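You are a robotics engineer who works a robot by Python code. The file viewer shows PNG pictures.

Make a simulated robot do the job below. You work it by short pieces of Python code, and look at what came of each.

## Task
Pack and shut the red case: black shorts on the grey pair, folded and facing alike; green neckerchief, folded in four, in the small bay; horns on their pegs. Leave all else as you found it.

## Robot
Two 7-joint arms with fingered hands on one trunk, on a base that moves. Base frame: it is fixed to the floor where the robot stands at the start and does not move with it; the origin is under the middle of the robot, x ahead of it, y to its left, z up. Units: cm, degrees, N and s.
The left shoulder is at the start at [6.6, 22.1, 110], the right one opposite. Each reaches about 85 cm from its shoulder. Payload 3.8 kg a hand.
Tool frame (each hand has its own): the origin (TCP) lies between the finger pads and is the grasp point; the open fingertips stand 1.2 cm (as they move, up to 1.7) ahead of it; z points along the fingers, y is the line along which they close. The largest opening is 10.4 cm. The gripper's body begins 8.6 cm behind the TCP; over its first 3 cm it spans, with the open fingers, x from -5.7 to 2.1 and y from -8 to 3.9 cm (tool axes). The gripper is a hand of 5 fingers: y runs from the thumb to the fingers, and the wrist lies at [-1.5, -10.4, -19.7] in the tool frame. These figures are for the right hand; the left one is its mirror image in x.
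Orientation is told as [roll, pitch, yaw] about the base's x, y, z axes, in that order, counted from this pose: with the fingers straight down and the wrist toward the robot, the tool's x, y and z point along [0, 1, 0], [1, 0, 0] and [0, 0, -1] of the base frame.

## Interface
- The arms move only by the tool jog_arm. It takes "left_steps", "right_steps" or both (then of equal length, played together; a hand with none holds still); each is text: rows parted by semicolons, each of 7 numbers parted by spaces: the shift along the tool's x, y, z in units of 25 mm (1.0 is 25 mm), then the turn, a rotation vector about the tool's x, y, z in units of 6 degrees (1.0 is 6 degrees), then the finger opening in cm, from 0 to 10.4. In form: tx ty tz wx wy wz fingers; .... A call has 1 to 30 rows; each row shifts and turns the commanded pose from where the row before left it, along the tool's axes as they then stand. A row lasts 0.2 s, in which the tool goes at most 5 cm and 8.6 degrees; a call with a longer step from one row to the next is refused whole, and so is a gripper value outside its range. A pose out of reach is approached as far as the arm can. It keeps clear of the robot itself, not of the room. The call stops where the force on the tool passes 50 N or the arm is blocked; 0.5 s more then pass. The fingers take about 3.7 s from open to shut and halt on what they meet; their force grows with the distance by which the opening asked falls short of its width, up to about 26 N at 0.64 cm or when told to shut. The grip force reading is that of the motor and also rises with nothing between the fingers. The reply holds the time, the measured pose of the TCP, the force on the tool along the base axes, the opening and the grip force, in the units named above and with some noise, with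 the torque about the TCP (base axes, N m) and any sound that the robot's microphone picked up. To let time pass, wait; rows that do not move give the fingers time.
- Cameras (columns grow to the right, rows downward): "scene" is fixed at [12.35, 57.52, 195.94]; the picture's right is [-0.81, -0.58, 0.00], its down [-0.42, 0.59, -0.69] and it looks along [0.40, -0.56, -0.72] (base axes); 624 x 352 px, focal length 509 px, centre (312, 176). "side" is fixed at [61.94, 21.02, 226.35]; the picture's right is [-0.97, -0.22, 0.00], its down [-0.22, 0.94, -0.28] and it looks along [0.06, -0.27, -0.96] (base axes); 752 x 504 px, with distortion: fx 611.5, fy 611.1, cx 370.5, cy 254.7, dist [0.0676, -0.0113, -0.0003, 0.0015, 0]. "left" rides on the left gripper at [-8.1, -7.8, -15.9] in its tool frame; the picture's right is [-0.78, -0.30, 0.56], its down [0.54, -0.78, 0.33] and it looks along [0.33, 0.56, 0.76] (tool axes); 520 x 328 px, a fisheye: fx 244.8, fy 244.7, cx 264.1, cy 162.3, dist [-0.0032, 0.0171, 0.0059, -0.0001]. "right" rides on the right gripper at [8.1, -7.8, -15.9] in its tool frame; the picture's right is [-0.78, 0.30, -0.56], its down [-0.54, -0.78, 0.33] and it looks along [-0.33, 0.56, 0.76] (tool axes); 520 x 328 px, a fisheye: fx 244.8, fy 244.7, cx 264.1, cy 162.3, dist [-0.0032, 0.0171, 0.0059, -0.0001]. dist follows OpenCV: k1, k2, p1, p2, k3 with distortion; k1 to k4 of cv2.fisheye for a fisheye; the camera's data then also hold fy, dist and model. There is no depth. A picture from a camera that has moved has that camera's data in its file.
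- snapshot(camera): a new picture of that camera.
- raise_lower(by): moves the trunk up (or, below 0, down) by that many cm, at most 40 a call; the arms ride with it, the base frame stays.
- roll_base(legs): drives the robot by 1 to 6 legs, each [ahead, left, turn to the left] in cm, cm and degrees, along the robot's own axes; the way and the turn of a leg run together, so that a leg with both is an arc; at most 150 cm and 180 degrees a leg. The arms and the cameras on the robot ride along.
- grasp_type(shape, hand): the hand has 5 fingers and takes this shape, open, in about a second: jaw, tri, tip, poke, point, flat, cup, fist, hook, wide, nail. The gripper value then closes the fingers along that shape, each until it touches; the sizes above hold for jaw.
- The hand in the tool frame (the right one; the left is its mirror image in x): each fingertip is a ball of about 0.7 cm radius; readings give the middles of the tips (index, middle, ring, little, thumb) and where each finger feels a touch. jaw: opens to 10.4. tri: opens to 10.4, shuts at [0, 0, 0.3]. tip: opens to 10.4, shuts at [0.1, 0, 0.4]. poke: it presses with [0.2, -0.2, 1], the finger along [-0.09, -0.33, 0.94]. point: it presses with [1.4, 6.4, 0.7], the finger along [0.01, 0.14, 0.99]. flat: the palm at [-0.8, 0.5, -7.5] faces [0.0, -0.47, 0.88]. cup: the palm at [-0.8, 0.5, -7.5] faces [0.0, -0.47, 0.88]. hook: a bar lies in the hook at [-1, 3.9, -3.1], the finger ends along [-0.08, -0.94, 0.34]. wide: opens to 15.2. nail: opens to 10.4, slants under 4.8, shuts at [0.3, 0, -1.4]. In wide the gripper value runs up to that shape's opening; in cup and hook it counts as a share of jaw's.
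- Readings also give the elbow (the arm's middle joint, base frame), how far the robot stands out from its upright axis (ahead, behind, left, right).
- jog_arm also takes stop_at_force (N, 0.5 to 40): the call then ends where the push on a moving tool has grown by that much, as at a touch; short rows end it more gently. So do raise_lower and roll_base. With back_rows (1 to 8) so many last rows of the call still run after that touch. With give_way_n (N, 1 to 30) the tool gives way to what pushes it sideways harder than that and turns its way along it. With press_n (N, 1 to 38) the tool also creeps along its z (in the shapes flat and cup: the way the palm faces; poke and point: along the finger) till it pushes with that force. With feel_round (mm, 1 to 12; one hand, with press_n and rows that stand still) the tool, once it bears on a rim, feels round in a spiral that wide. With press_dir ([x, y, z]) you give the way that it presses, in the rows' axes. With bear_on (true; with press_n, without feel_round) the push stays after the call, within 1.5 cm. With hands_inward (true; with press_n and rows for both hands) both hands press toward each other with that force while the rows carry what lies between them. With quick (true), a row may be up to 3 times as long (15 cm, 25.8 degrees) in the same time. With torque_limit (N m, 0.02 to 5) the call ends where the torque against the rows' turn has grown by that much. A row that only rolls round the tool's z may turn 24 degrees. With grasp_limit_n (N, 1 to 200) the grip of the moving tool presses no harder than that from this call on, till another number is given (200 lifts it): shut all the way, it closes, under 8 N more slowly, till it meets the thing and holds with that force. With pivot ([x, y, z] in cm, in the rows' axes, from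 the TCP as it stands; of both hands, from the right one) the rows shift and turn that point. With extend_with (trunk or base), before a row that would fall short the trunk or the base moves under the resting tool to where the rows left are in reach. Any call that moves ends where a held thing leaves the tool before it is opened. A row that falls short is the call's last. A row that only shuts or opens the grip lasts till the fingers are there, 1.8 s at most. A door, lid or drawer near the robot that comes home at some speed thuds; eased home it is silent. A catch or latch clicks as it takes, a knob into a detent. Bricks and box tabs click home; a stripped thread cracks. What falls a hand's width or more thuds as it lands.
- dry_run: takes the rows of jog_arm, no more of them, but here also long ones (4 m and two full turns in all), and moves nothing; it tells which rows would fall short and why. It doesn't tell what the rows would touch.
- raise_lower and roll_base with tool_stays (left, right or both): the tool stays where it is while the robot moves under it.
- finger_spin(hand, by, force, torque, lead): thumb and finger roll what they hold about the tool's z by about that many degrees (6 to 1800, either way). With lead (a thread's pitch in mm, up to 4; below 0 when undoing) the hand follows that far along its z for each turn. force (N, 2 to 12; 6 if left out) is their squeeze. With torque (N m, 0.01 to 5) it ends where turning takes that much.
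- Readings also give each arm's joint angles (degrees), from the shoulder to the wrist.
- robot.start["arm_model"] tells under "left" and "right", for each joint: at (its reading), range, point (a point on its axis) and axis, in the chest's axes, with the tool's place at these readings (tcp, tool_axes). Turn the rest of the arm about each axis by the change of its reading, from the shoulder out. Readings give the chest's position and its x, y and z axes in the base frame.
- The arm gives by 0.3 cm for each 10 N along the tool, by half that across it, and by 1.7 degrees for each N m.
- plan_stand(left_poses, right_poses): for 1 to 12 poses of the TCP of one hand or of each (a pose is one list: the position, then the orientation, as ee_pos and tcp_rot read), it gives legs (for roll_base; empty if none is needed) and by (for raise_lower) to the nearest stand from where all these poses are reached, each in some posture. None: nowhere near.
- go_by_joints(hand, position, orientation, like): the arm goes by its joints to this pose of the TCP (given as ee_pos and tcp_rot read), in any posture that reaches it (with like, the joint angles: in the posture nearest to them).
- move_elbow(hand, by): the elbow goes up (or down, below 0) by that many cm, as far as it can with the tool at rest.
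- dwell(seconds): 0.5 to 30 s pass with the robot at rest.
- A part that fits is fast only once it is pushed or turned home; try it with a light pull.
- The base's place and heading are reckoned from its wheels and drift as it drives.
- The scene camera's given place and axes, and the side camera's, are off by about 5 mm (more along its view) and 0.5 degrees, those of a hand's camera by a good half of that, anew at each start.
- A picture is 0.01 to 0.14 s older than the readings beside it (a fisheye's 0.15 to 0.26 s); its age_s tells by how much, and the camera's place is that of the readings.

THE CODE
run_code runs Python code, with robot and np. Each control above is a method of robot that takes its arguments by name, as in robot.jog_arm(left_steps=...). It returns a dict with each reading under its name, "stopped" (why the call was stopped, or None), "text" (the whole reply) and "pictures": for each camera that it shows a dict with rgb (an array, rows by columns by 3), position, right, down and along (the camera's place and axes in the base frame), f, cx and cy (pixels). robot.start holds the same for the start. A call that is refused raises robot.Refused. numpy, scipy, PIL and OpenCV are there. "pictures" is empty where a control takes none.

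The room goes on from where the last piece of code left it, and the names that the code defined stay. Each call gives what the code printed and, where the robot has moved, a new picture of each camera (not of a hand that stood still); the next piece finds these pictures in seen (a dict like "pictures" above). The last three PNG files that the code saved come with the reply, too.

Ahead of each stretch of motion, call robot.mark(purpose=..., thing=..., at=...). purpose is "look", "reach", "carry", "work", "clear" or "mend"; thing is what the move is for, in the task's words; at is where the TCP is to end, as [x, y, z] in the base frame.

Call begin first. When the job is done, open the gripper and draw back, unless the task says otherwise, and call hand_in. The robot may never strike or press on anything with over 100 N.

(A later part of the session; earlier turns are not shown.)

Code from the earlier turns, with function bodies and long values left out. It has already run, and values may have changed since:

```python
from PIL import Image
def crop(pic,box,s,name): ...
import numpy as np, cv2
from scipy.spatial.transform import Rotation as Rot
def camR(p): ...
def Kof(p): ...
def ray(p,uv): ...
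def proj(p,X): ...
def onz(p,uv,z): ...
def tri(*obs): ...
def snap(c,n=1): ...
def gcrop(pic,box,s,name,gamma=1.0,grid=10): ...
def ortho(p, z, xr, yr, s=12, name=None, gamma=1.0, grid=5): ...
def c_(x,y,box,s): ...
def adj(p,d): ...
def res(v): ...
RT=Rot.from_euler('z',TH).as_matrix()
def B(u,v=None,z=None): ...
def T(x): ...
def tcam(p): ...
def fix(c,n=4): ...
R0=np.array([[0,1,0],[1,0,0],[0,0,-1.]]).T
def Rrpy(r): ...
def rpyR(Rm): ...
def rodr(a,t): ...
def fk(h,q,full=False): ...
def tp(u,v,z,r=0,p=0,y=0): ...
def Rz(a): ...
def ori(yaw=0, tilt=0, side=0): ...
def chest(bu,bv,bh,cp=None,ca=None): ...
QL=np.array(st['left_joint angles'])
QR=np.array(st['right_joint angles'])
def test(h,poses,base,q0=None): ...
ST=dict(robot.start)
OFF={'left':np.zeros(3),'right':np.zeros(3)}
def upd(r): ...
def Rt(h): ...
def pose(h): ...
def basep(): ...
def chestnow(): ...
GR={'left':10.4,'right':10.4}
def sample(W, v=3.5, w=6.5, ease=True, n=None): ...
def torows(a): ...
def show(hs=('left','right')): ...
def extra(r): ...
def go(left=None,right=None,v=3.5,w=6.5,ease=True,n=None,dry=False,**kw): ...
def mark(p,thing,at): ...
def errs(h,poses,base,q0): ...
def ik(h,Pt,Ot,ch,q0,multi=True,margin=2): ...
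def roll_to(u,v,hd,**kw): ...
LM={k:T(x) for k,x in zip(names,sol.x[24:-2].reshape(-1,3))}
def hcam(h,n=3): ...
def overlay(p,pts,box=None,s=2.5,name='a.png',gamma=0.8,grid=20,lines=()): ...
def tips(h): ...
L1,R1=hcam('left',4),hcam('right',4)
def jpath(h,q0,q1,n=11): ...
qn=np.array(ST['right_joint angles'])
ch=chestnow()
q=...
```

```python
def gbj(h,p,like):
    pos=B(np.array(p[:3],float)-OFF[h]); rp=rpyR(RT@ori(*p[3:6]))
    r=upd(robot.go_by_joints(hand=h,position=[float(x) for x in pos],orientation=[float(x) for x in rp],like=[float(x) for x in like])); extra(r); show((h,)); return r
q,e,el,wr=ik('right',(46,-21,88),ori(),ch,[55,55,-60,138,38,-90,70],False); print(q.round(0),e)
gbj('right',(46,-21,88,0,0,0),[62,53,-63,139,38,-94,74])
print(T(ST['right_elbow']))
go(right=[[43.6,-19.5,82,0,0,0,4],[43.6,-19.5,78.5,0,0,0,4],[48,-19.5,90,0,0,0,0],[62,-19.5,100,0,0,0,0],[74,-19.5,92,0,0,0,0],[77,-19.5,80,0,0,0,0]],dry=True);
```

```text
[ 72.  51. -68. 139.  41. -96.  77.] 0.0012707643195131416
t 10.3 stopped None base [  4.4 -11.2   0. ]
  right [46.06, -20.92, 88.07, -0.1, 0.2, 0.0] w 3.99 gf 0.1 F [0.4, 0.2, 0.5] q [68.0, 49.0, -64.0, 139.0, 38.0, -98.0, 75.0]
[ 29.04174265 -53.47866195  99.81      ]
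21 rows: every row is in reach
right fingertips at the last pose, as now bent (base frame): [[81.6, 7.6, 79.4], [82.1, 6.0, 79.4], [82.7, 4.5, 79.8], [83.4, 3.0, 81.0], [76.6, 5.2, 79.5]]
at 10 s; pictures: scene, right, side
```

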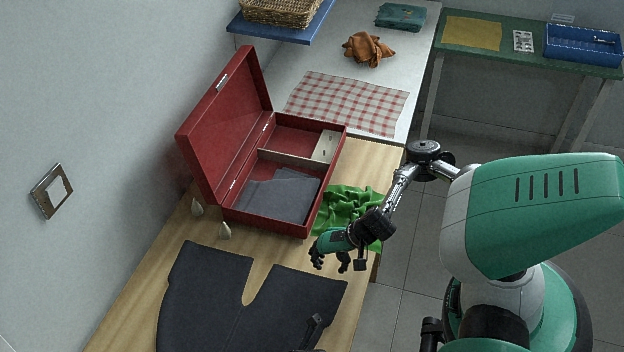

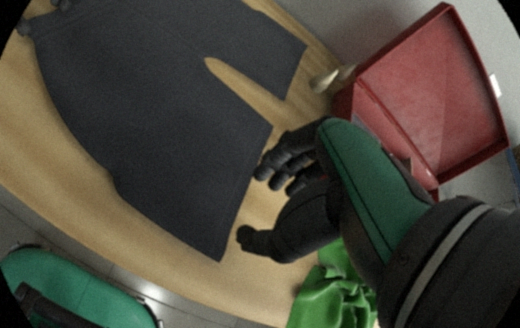

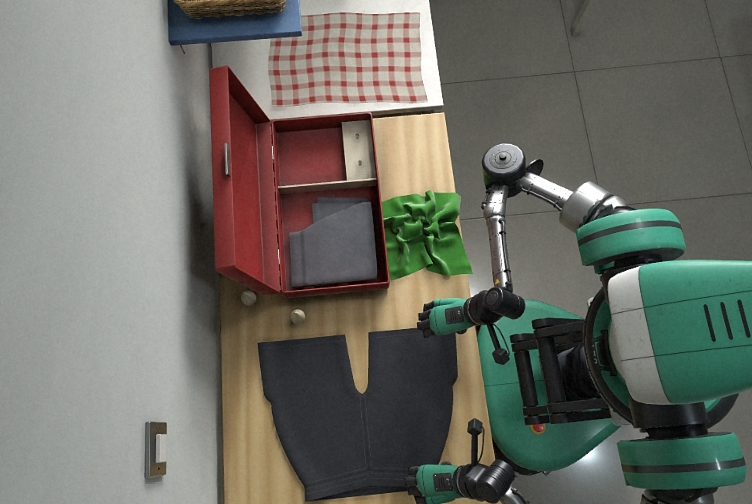

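```python
mark('reach','black shorts',(43.7,-19.7,78.9))
go(left=[[52.9,9.9,81.6,0,0,0,4],[52.9,10.0,80.0,0,0,0,4]],right=[[44.1,-19.9,83,0,0,0,4],[43.7,-19.7,80.0,0,0,0,4]],v=2.5)
def still(hs,g,n,**kw):
    if not isinstance(g,dict): g={h:g for h in hs}
    r=upd(robot.jog_arm(**{h+'_steps':';'.join(['0 0 0 0 0 0 %.2f'%g[h]]*n) for h in hs},**kw))
    for h in hs: GR[h]=g[h]
    extra(r); show(hs); return r
r=still(('left','right'),4,4,press_n=3)
print(r['text'])
```

```text
| left joints allow a turn about the tool's z of: [220.0, -110.0]
   | right joints allow a turn about the tool's z of: [80.0, -250.0]
t 12.4 stopped None base [  4.4 -11.2   0. ]
  left [52.89, 10.14, 80.03, 0.1, -0.0, 0.0] w 4.08 gf 0.1 F [0.0, 0.0, -0.1] q [50.0, 65.0, -54.0, 127.0, 36.0, -72.0, 60.0]
  right [43.59, -19.77, 79.93, 0.2, -0.3, -0.1] w 3.99 gf 0.1 F [-0.1, 0.4, 0.2] q [59.0, 49.0, -74.0, 138.0, 23.0, -93.0, 79.0]
   | left joints allow a turn about the tool's z of: [220.0, -110.0]
   | right joints allow a turn about the tool's z of: [80.0, -250.0]
t 13.5 stopped None base [  4.4 -11.2   0. ]
  left [52.79, 10.11, 79.56, 0.1, -0.0, 0.0] w 4.08 gf 0.1 F [0.0, 0.0, -0.1] q [50.0, 65.0, -55.0, 127.0, 35.0, -71.0, 60.0]
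  right [43.63, -19.77, 79.78, 0.2, -0.2, -0.1] w 3.99 gf 0.1 F [-0.1, -0.1, 3.2] q [59.0, 49.0, -74.0, 138.0, 23.0, -92.0, 79.0]
time_s: 13.5
left_ee_pos: [46.62, 25.79, 79.56]
left_tcp_rot: [0.0, 0.0, 18.6]
left_wrist_force: [0.0, 0.0, -0.1]
left_mean force: [0.09, -0.14, -0.03]
left_wrist_torque: [0.0, -0.01, 0.0]
left_grip_width: 4.08
left_gripper_force: 0.1
left_shape: jaw
left_fingertips: [[-0.6, 2.72, 0.39], [1.05, 2.7, 0.42], [2.75, 2.83, -0.02], [4.24, 3.06, -1.17], [-0.04, -2.8, 0.29]]
left_joint angles: [49.5, 65.1, -54.8, 127.0, 34.9, -71.1, 60.5]
left_elbow: [8.39, 41.4, 99.79]
right_ee_pos: [47.73, -4.67, 79.78]
right_tcp_rot: [-0.1, 0.2, 18.7]
right_wrist_force: [-0.1, -0.1, 3.2]
right_mean force: [-0.19, 0.11, 1.87]
right_wrist_torque: [-0.04, -0.05, -0.02]
right_grip_width: 3.99
right_gripper_force: 0.1
right_shape: jaw
right_fingertips: [[0.66, 2.75, 0.35], [-1.14, 2.71, 0.38], [-2.75, 2.82, -0.01], [-4.28, 3.03, -1.18], [-0.03, -2.8, 0.27]]
right_joint angles: [59.0, 48.7, -73.9, 138.1, 22.9, -92.4, 79.3]
right_elbow: [42.39, -41.91, 96.39]
left joints allow a turn about the tool's z of: [220.0, -110.0]
right joints allow a turn about the tool's z of: [80.0, -250.0]
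trunk travel left (down, up): [-18.3, 27.3]
robot x, y, heading: [7.68, -9.19, 18.5]
stands out: [55.0, 37.0, 55.0, 48.0]
chest position: [9.82, -8.27, 110.89]
chest axes: [[0.931, 0.3094, -0.1936], [-0.3153, 0.949, 0.0], [0.1837, 0.0611, 0.9811]]
at 14 s; pictures: scene, right, left, side
```

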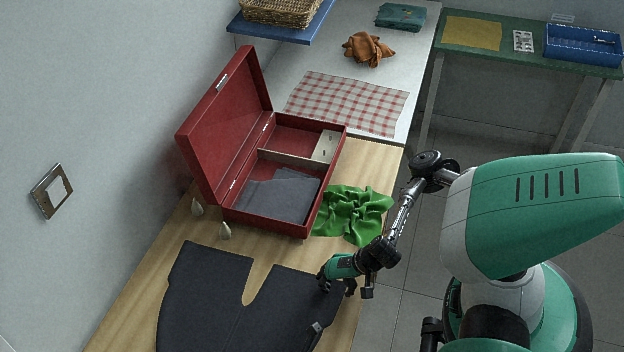

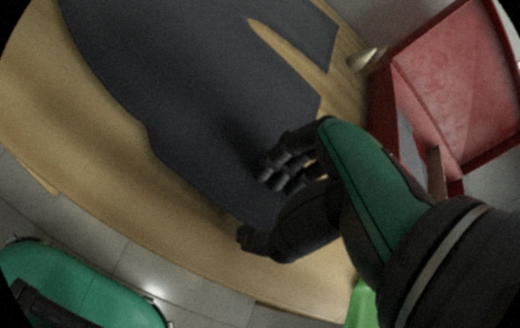

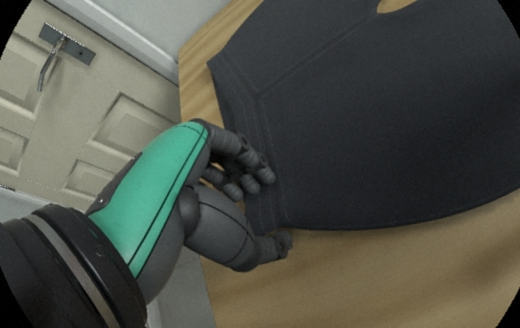

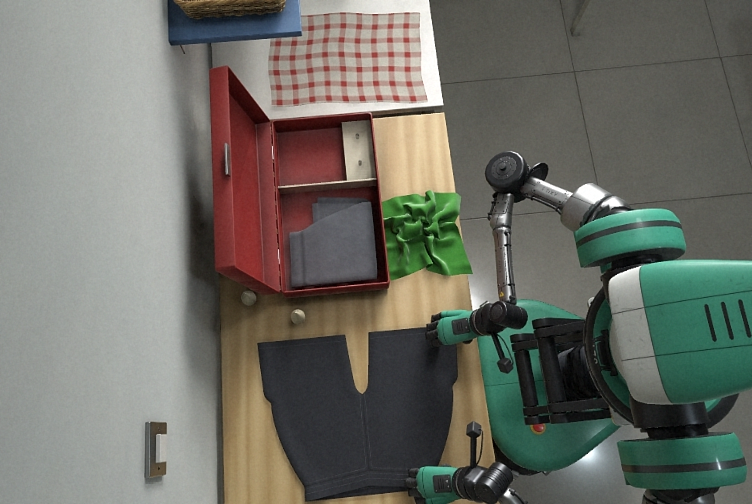

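```python
r=still(('left','right'),4,5,press_n=3)
fl=ST['left_wrist_force'][2]
if fl<2: r=still(('left',),4,4,press_n=3)
mark('work','black shorts',pose('right'))
r=still(('left','right'),0,2,press_n=3)
print(r['text'])
L1,R1=hcam('left',4),hcam('right',4)
a=gcrop(L1,(170,110,370,300),3.5,None,0.6,0); b=gcrop(R1,(160,110,360,300),3.5,None,0.6,0); Image.fromarray(np.hstack([a,b])).save('a.png')
```

```text
| left joints allow a turn about the tool's z of: [220.0, -110.0]
   | right joints allow a turn about the tool's z of: [80.0, -250.0]
t 14.8 stopped None base [  4.4 -11.2   0. ]
  left [52.88, 10.1, 79.02, 0.1, 0.1, 0.0] w 4.08 gf 0.1 F [-0.1, 0.1, 3.2] q [49.0, 65.0, -55.0, 126.0, 34.0, -70.0, 61.0]
  right [43.61, -19.8, 79.77, 0.2, -0.2, -0.1] w 4.05 gf 0.0 F [0.1, -0.4, 2.7] q [59.0, 49.0, -74.0, 138.0, 23.0, -92.0, 79.0]
   | left joints allow a turn about the tool's z of: [220.0, -110.0]
   | right joints allow a turn about the tool's z of: [80.0, -250.0]
t 17.7 stopped None base [  4.4 -11.2   0. ]
  left [52.8, 10.02, 79.18, 0.1, -0.0, 0.0] w 0.0 gf 26.2 F [-0.2, -1.7, 2.8] q [49.0, 65.0, -55.0, 127.0, 34.0, -71.0, 61.0]
  right [43.65, -19.75, 80.12, 0.2, -0.2, 0.0] w 0.0 gf 25.7 F [0.8, 0.9, 3.1] q [59.0, 49.0, -73.0, 138.0, 24.0, -93.0, 79.0]
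time_s: 17.7
left_ee_pos: [46.66, 25.7, 79.18]
left_tcp_rot: [0.0, 0.0, 18.6]
left_wrist_force: [0.4, -1.7, 2.8]
left_mean force: [0.44, -1.18, 2.58]
left_wrist_torque: [-0.01, -0.01, 0.0]
left_grip_width: 0.0
left_gripper_force: 26.2
left_shape: jaw
left_fingertips: [[-0.61, 0.2, 0.46], [0.9, 0.33, 0.35], [2.71, 0.09, -0.03], [4.29, 0.1, -1.24], [0.01, -1.08, 0.42]]
left_joint angles: [49.1, 64.9, -55.0, 126.7, 34.3, -70.6, 60.6]
left_elbow: [8.29, 41.3, 99.59]
right_ee_pos: [47.74, -4.64, 80.12]
right_tcp_rot: [0.0, 0.2, 18.7]
right_wrist_force: [0.5, 1.1, 3.1]
right_mean force: [0.78, 0.82, 4.68]
right_wrist_torque: [-0.05, 0.02, -0.03]
right_grip_width: 0.0
right_gripper_force: 25.7
right_shape: jaw
right_fingertips: [[0.7, 0.41, 0.46], [-0.99, 0.22, 0.46], [-2.77, 0.01, 0.11], [-4.26, 0.17, -1.19], [-0.02, -0.7, 0.4]]
right_joint angles: [59.2, 48.7, -73.4, 138.3, 23.5, -92.8, 79.2]
right_elbow: [42.52, -41.92, 96.4]
left joints allow a turn about the tool's z of: [220.0, -110.0]
right joints allow a turn about the tool's z of: [80.0, -250.0]
trunk travel left (down, up): [-18.3, 27.3]
robot x, y, heading: [7.68, -9.19, 18.5]
stands out: [53.0, 37.0, 55.0, 48.0]
chest position: [9.8, -8.31, 110.88]
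chest axes: [[0.9311, 0.3094, -0.1934], [-0.3153, 0.949, 0.0003], [0.1836, 0.0607, 0.9811]]
at 18 s; pictures: scene, right, left, side, a.png
```

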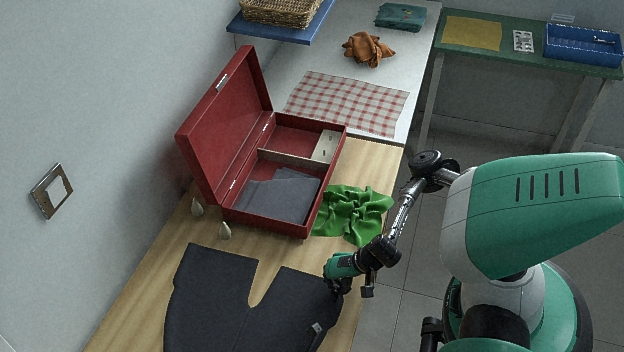

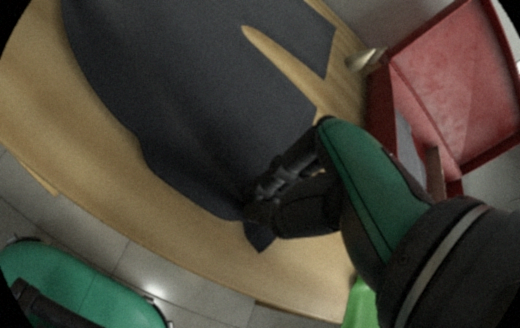

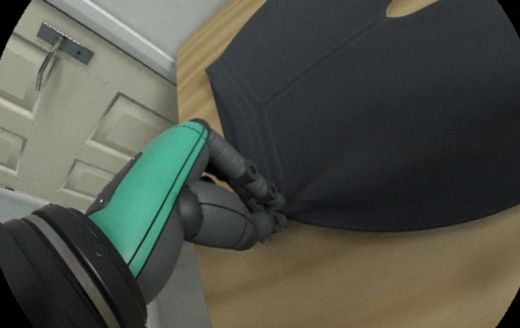

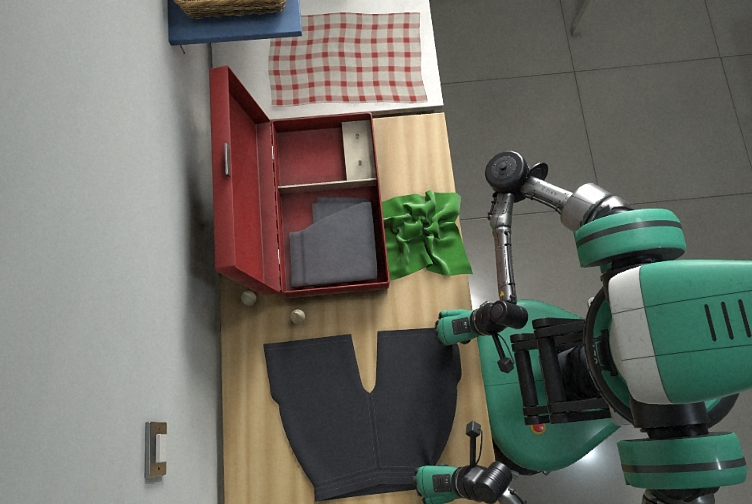

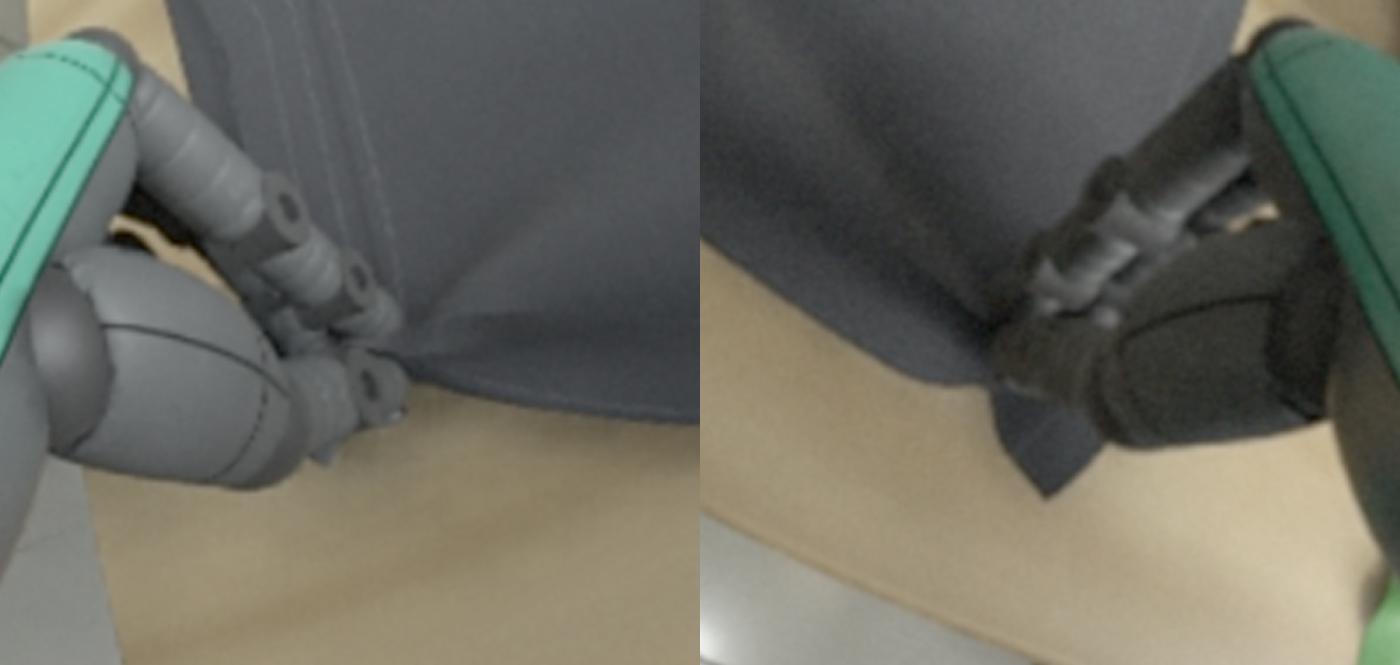

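```python
sd1=fix('side',6)
ortho(sd1,78.3,(34,98),(-32,18),16,'a.png',0.6)
print(onz(sd1,[(263.8,344.3),(351.7,334.3),(377.5,331),(369.5,392.3),(314.3,500.5)],78.4).round(1))
```

```text
[[ 88.2 -22.1  78.4]
 [ 67.  -22.5  78.4]
 [ 60.7 -22.8  78.4]
 [ 64.   -8.5  78.4]
 [ 78.5  13.6  78.4]]
at 18 s; pictures: a.png
```

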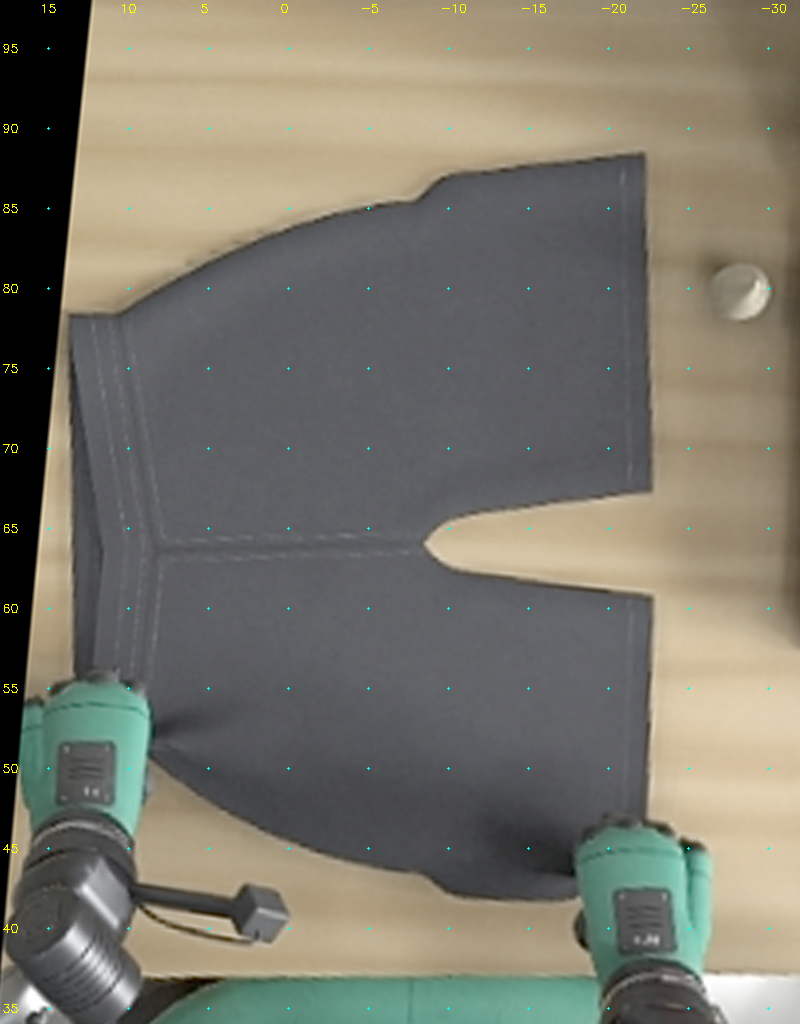

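```python
mark('work','black shorts',(58,-19.7,95.5))
pl,pr=pose('left'),pose('right')
def arcw(p,uc,ths,hk=0.8,g=0,z0=None,tl=None):
    Rr=uc-p[0]; z0=p[2] if z0 is None else z0
    return [[uc-Rr*np.cos(np.radians(t)),p[1],z0+hk*abs(Rr)*np.sin(np.radians(t)),p[3],p[4] if tl is None else tl[i],p[5],g] for i,t in enumerate(ths)]
go(left=[[53.3,10,81.3,0,0,0,0],[55.3,10,84.6,0,0,0,0],[59,10,87.3,0,0,0,0]],right=[[44.7,-19.75,83.6,0,0,0,0],[49.5,-19.75,90.2,0,0,0,0],[58,-19.75,95.3,0,0,0,0]],v=1.8)
L1,R1=hcam('left',4),hcam('right',4)
a=gcrop(L1,(170,110,370,300),3.5,None,0.6,0); b=gcrop(R1,(160,110,360,300),3.5,None,0.6,0); Image.fromarray(np.hstack([a,b])).save('a.png')
```

```text
| left joints allow a turn about the tool's z of: [200.0, -130.0]
   | right joints allow a turn about the tool's z of: [130.0, -200.0]
t 20.9 stopped None base [  4.4 -11.2   0. ]
  left [59.11, 10.04, 87.13, -0.4, -0.1, 0.0] w 0.0 gf 25.6 F [-0.2, -0.8, -0.2] q [61.0, 56.0, -50.0, 117.0, 46.0, -80.0, 50.0]
  right [57.99, -19.77, 95.16, -0.2, -0.0, 0.0] w 0.0 gf 26.3 F [0.4, 1.0, 0.0] q [79.0, 36.0, -58.0, 113.0, 45.0, -98.0, 60.0]
at 21 s; pictures: scene, right, left, side, a.png
```

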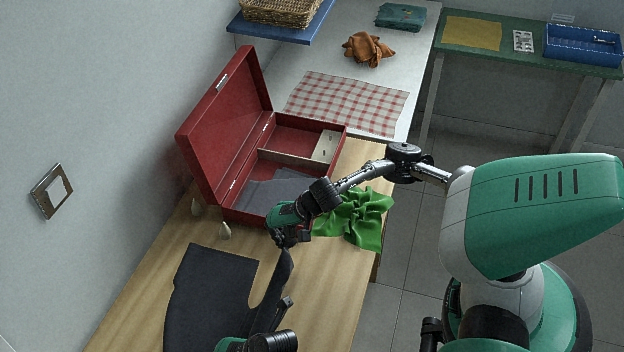

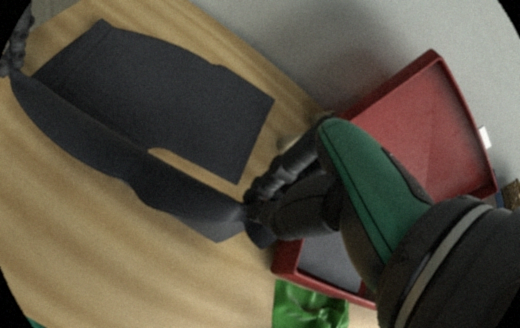

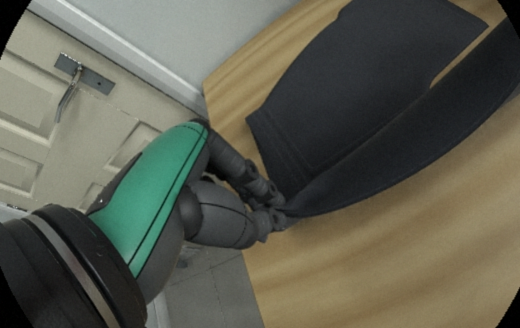

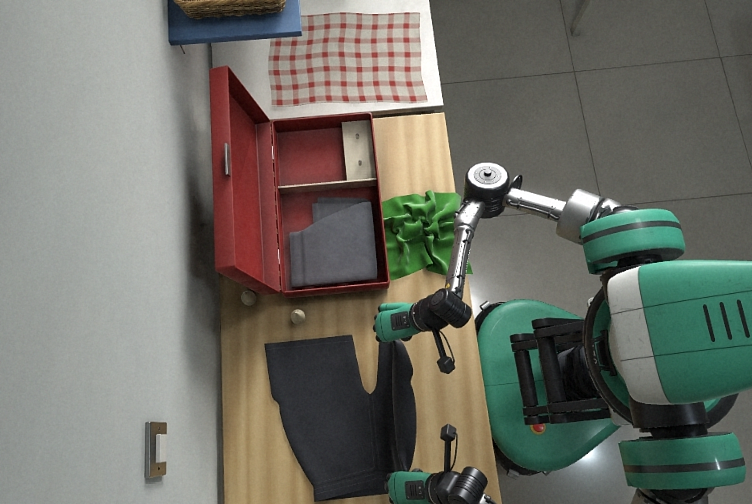

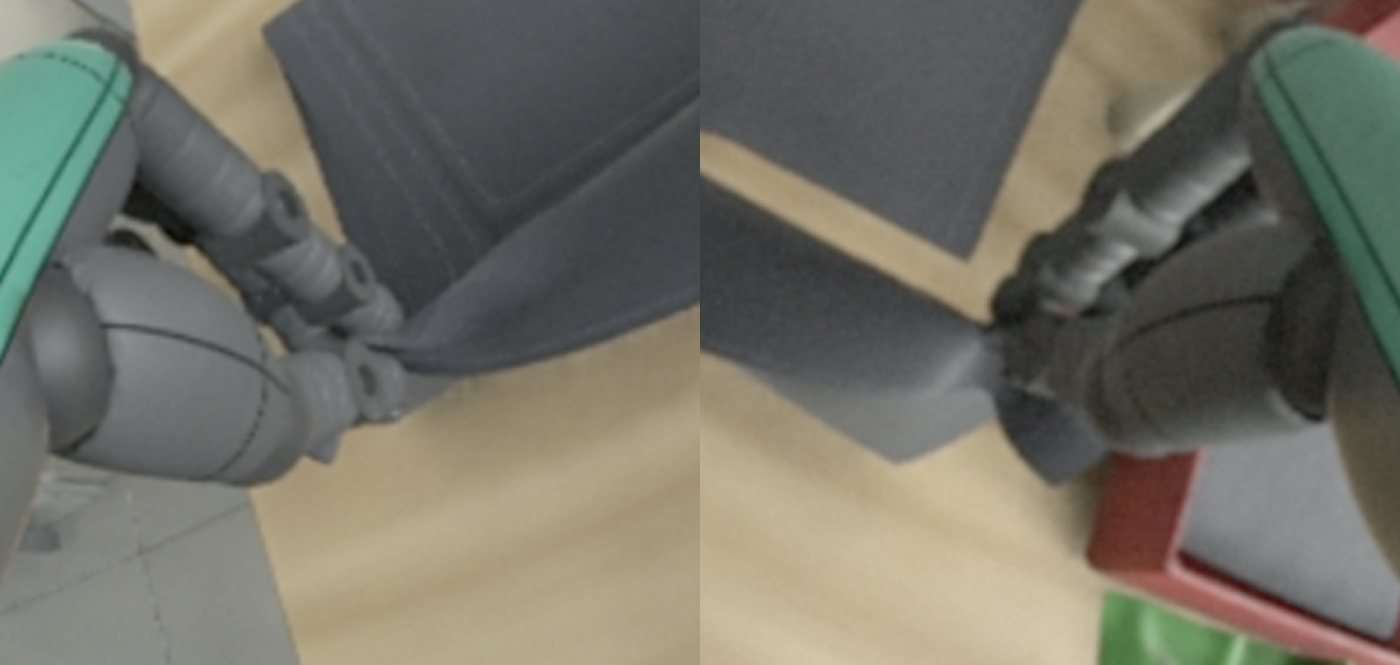

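```python
FP=np.array([(24.5,0),(24.5,13),(23.5,19),(21.5,24),(17,28),(10,28.5)]); FP=np.vstack([FP,FP*[1,-1]])
def legclear(b):
    pts=np.array([b[0],b[1]])+FP@Rz(b[2])[:2,:2].T
    return min(np.linalg.norm(pts-l,axis=1).min() for l in [(38.5,14.6),(38.5,-73.5)])
for base in [(18,-17,10),(18,-17,15),(18,-16,20),(19,-16,20),(19,-15,25)]:
    print(base,'leg %.0f'%legclear(base),'\n R',errs('right',[(70,-19.7,95,0,-20,0),(83,-19.7,82.5,0,-35,0),(83,-19.7,82.5,0,-50,0),(82,-8,79.5,90,0,0),(82,-8,102,90,0,0)],base,QR),'\n L',errs('left',[(67,10,88,0,-20,0),(73.3,10,81.5,0,-35,0),(73.3,10,81.5,0,-50,0),(67.5,-8,79,60,0,-10),(67.5,-8,102,60,0,-10)],base,QL))
```

```text
(18, -17, 10) leg 5 
 R 0.0(e104,w-72) 0.0(e42,w-87) 3.1(e10,w-94) 0.0(e45,w-68) 0.0(e44,w-83) 
 L 0.0(e102,w-88) 0.0(e62,w-89) 0.0(e24,w-96) 0.0(e100,w-97) 0.0(e101,w-96)
(18, -17, 15) leg 7 
 R 0.0(e109,w-69) 0.0(e53,w-91) 1.3(e10,w-97) 0.0(e56,w-69) 0.0(e55,w-87) 
 L 0.0(e96,w-82) 0.0(e53,w-83) 1.5(e11,w-95) 0.0(e95,w-98) 0.0(e96,w-97)
(18, -16, 20) leg 7 
 R 0.0(e115,w-71) 0.0(e63,w-92) 0.0(e28,w-96) 0.0(e65,w-62) 0.0(e65,w-83) 
 L 0.0(e91,w-85) 0.0(e42,w-85) 3.3(e10,w-93) 0.0(e89,w-101) 0.0(e90,w-96)
(19, -16, 20) leg 6 
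 R 0.0(e117,w-72) 0.0(e67,w-68) 0.0(e38,w-98) 0.0(e69,w-63) 0.0(e68,w-83) 
 L 0.0(e94,w-86) 0.0(e48,w-84) 2.3(e10,w-96) 0.0(e92,w-107) 0.0(e92,w-98)
(19, -15, 25) leg 7 
 R 0.0(e122,w-74) 0.0(e74,w-63) 0.0(e50,w-102) 0.0(e77,w-63) 0.0(e76,w-86) 
 L 0.0(e88,w-83) 0.0(e35,w-84) 4.2(e10,w-91) 0.0(e86,w-98) 0.0(e86,w-99)
at 21 s; pictures: none, as the robot has not moved
```

```python
sd1=fix('side',3); sc1=fix('scene',3)
a=gcrop(sd1,(470,280,640,480),4,None,0.55,20); b=gcrop(sc1,(360,152,530,352),4,None,0.55,20); Image.fromarray(np.hstack([a,b])).save('a.png')
print(robot.jog_arm.__doc__)
```

```text
None
at 21 s; pictures: a.png
```

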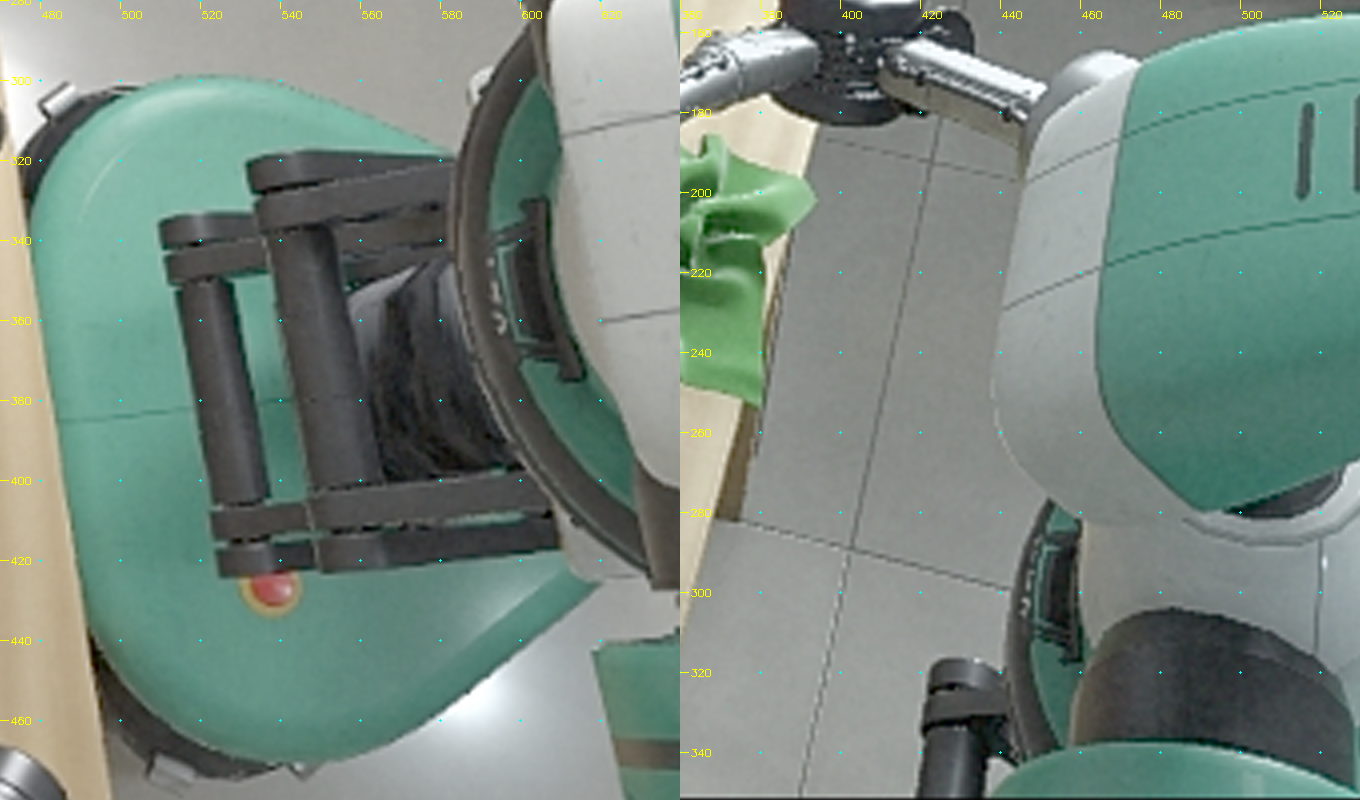

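```python
b=basep()
for nm,a_,b_ in [('link2 right end front',(532,321),(422.5,319)),('link2 right end top',(540,319.5),(429,317)),('ring text',(594.5,362),(446,306)),('emblem',(604,330),(457,285))]:
    X,e=tri((sd1,a_),(sc1,b_)); print(nm,X-[b[0],b[1],0],e)
print(onz(sd1,(549.5,421),70)-[b[0],b[1],0],onz(sd1,(484,385),25)-[b[0],b[1],0])
```

```text
link2 right end front [ 16.27290412 -11.91800585  69.75      ] [0.03, 0.03]
link2 right end top [ 14.83290412 -11.78800585  71.85      ] [0.06, 0.06]
ring text [ 14.30290412   2.07199415 101.19      ] [0.03, 0.03]
emblem [ 12.07290412  -3.72800585 101.82      ] [0.75, 0.75]
[16.35051204 12.83143613 70.        ] [22.26994383  0.51852156 25.        ]
at 21 s; pictures: none, as the robot has not moved
```

```python
mark('work','black shorts',(70.3,-19.75,95.5))
go(left=[[63.4,10,88.1,0,-9,0,0],[67,10,87.6,0,-20,0,0]],right=[[64,-19.75,96.6,0,-9,0,0],[70.3,-19.75,95.6,0,-20,0,0]],v=2.0,w=4)
r=roll_to(16.2,-17,14,tool_stays='both')
L1,R1=hcam('left',4),hcam('right',4)
a=gcrop(L1,(170,110,370,300),3.5,None,0.6,0); b=gcrop(R1,(160,110,360,300),3.5,None,0.6,0); Image.fromarray(np.hstack([a,b])).save('a.png')
sd1=fix('side',4); ortho(sd1,78.3,(34,98),(-32,18),14,'b.png',0.6);
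```

```text
| left joints allow a turn about the tool's z of: [70.0, -80.0]
   | right joints allow a turn about the tool's z of: [40.0, -50.0]
t 23.3 stopped None base [  4.4 -11.2   0. ]
  left [66.96, 10.0, 87.61, 0.3, -19.9, -0.2] w 0.0 gf 26.2 F [0.3, -1.3, -0.2] q [78.0, 34.0, -53.0, 75.0, 56.0, -92.0, 30.0]
  right [70.28, -19.76, 95.62, 0.2, -19.9, 0.1] w 0.0 gf 26.0 F [-0.1, 1.3, 0.1] q [95.0, 11.0, -58.0, 51.0, 55.0, -94.0, 32.0]
t 26.7 stopped None base [ 16.6 -16.8  13.6]
  left [67.09, 9.88, 87.53, -0.1, -20.1, -0.0] w 0.0 gf 25.4 F [0.4, -1.2, -0.2] q [74.0, 35.0, -54.0, 94.0, 59.0, -95.0, 32.0]
  right [70.27, -19.96, 95.64, -0.2, -19.8, -0.0] w 0.0 gf 25.9 F [0.3, 1.8, 0.1] q [80.0, 39.0, -51.0, 103.0, 61.0, -110.0, 62.0]
at 27 s; pictures: scene, right, left, side, a.png, b.png
```

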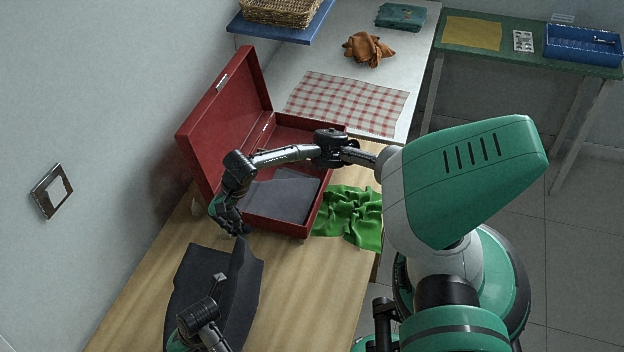

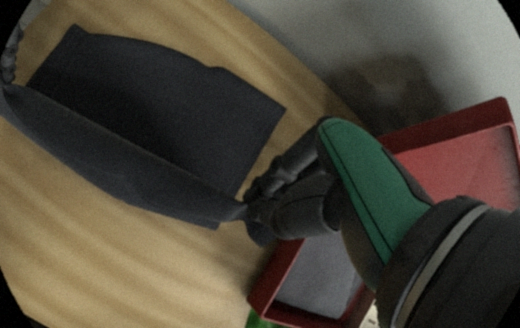

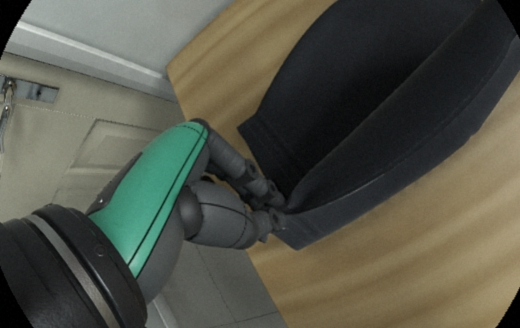

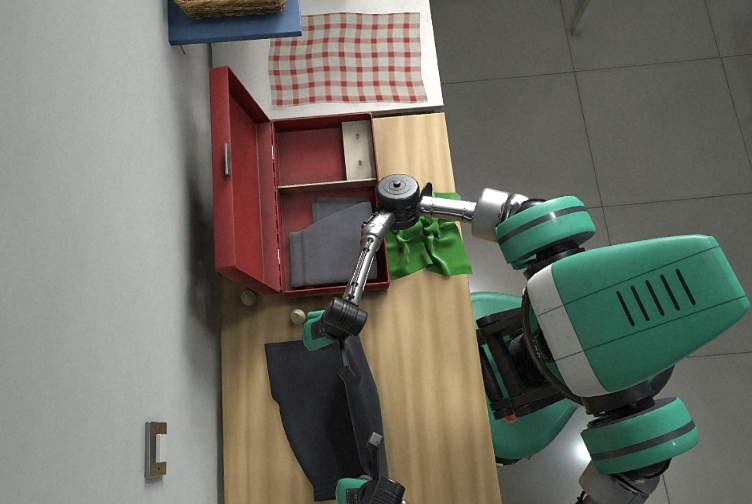

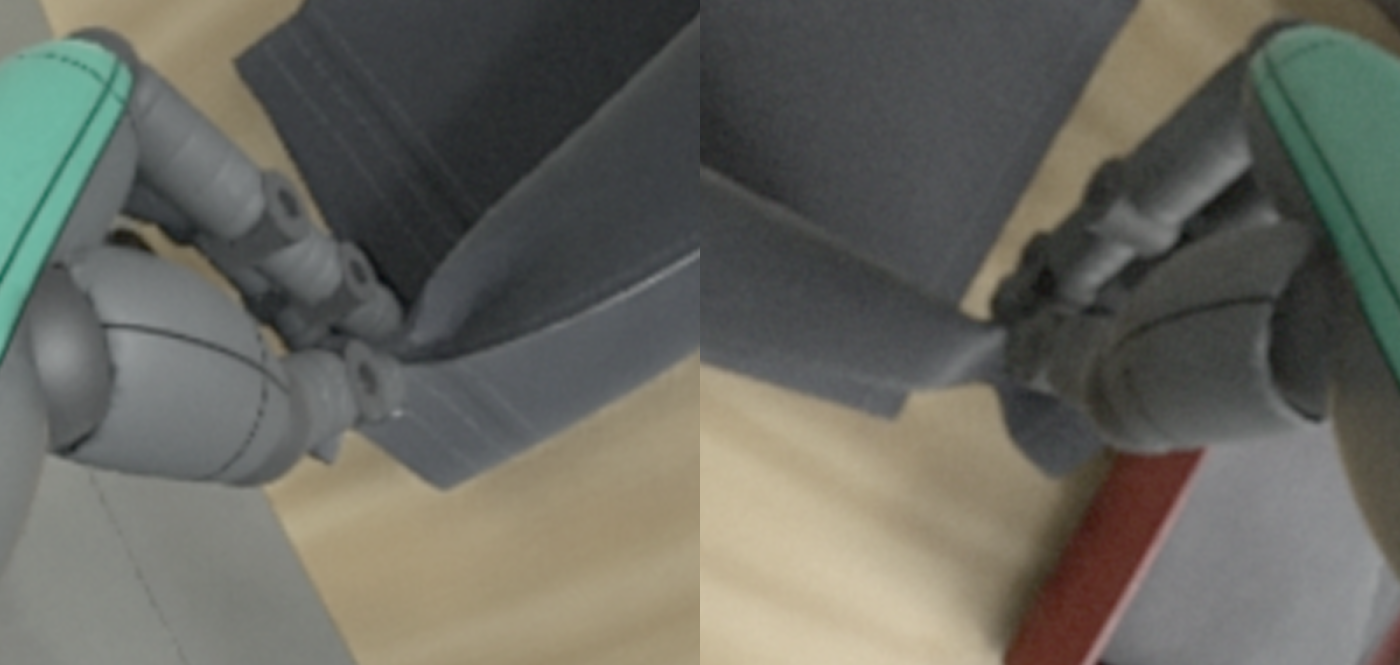

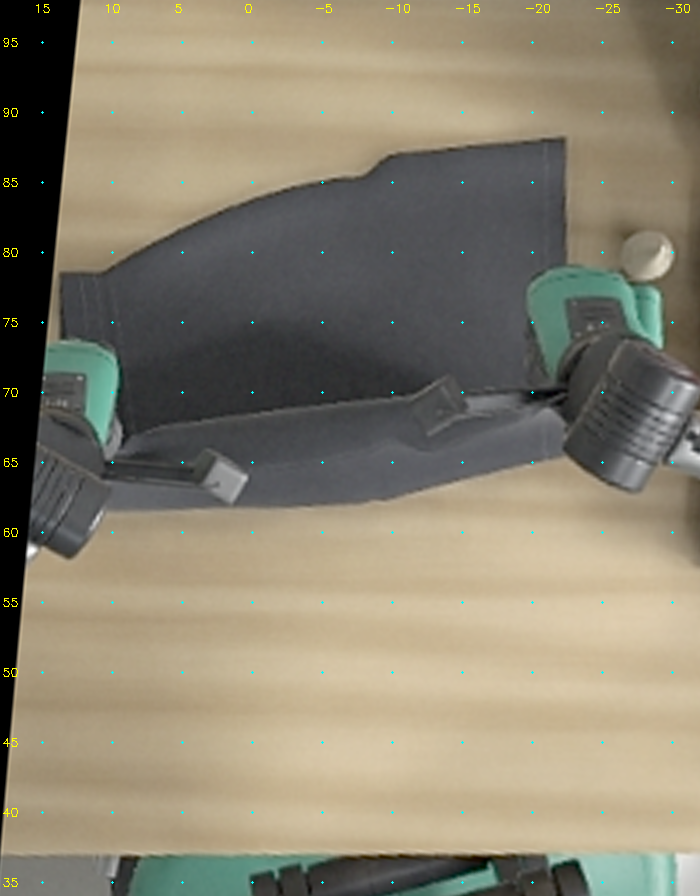

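```python
for tl in (-35,-42,-50):
    print(tl); go(left=[[70.5,9.9,85.7,0,-20+(tl+20)*.5,0,0],[73.2,9.8,82.3,0,tl,0,0]],right=[[77.5,-19.7,91,0,-20+(tl+20)*.35,0,0],[82.8,-19.5,84,0,tl,0,0]],v=2,w=4,dry=True)
```

```text
-35
11 rows: every row is in reach
left fingertips at the last pose, as now bent (base frame): [[66.4, 31.4, 81.7], [65.9, 32.8, 81.9], [65.3, 34.5, 82.3], [65.6, 36.3, 83.1], [65.1, 31.6, 82.6]]
right fingertips at the last pose, as now bent (base frame): [[84.6, 8.6, 83.5], [85.0, 6.6, 83.6], [85.7, 5.4, 84.0], [87.0, 4.1, 84.8], [84.3, 7.7, 84.0]]
-42
11 rows: right hand would fall short: row 11 (row 11: the arm is stretched; short by 0.6 cm and 1.0 degrees; the last pose is in reach with the trunk moved by -15.0 cm; with extend_with the robot looks for a place from which the rows are in reach)
left fingertips at the last pose, as now bent (base frame): [[66.4, 31.4, 81.7], [65.9, 32.8, 81.8], [65.3, 34.5, 82.3], [65.7, 36.3, 83.0], [65.1, 31.6, 82.7]]
right fingertips at the last pose, as now bent (base frame): [[84.6, 8.6, 83.5], [85.0, 6.6, 83.7], [85.7, 5.4, 84.0], [87.1, 4.2, 84.7], [84.3, 7.7, 84.1]]
-50
11 rows: left hand would fall short: row 9, 10, 11 (row 9: the arm is stretched; short by 0.3 cm and 1.0 degrees; the last pose is in reach with the trunk moved by -5.0 cm; with extend_with the robot looks for a place from which the rows are in reach)
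right hand would fall short: row 9, 10, 11 (row 9: the arm is stretched; short by 0.7 cm and 2.0 degrees; the last pose is in reach with the trunk moved by -10.0 cm; with extend_with the robot looks for a place from which the rows are in reach)
left fingertips at the last pose, as now bent (base frame): [[66.3, 31.3, 81.7], [65.8, 32.8, 81.9], [65.3, 34.5, 82.3], [65.8, 36.3, 82.9], [65.2, 31.6, 82.9]]
right fingertips at the last pose, as now bent (base frame): [[84.5, 8.6, 83.5], [85.0, 6.6, 83.7], [85.7, 5.4, 84.0], [87.2, 4.2, 84.6], [84.4, 7.7, 84.2]]
at 27 s; pictures: scene, side
```

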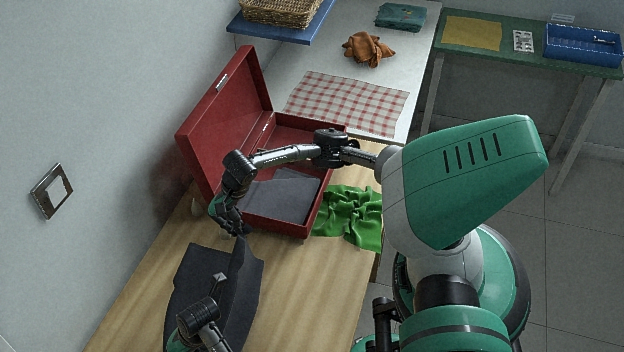

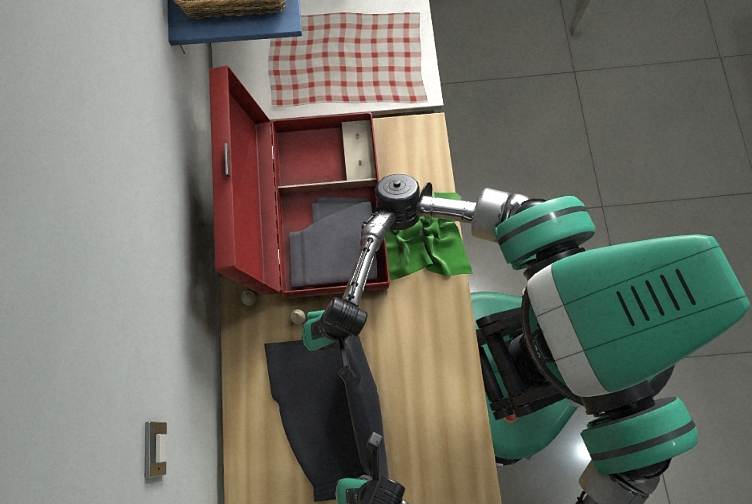

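```python
mark('work','black shorts',(82.8,-19.4,83.5))
go(left=[[70.5,9.8,85.7,0,-32,0,0],[73.2,9.7,82.3,0,-42,0,0]],right=[[77.5,-19.6,91,0,-26,0,0],[82.8,-19.4,83.5,0,-36,0,0]],v=2,w=4)
sd1=fix('side',4); sc1=fix('scene',4)
a=ortho(sd1,79,(55,98),(-32,18),14,None,0.6); b=ortho(sc1,79,(55,98),(-32,18),14,None,0.6); Image.fromarray(np.hstack([a,b])).save('b.png')
```

```text
| left joints allow a turn about the tool's z of: [10.0, -30.0]
   | right joints allow a turn about the tool's z of: [20.0, -30.0]
t 30.1 stopped None base [ 16.6 -16.8  13.6]
  left [73.23, 9.65, 82.32, 0.4, -42.1, 0.1] w 0.0 gf 26.2 F [0.8, -1.4, -0.6] q [88.0, 4.0, -61.0, 28.0, 60.0, -96.0, 8.0]
  right [82.88, -19.4, 83.47, 0.2, -35.9, 0.2] w 0.0 gf 26.0 F [-0.5, 1.3, 0.4] q [89.0, 15.0, -63.0, 36.0, 63.0, -92.0, 30.0]
at 30 s; pictures: scene, right, left, side, b.png
```

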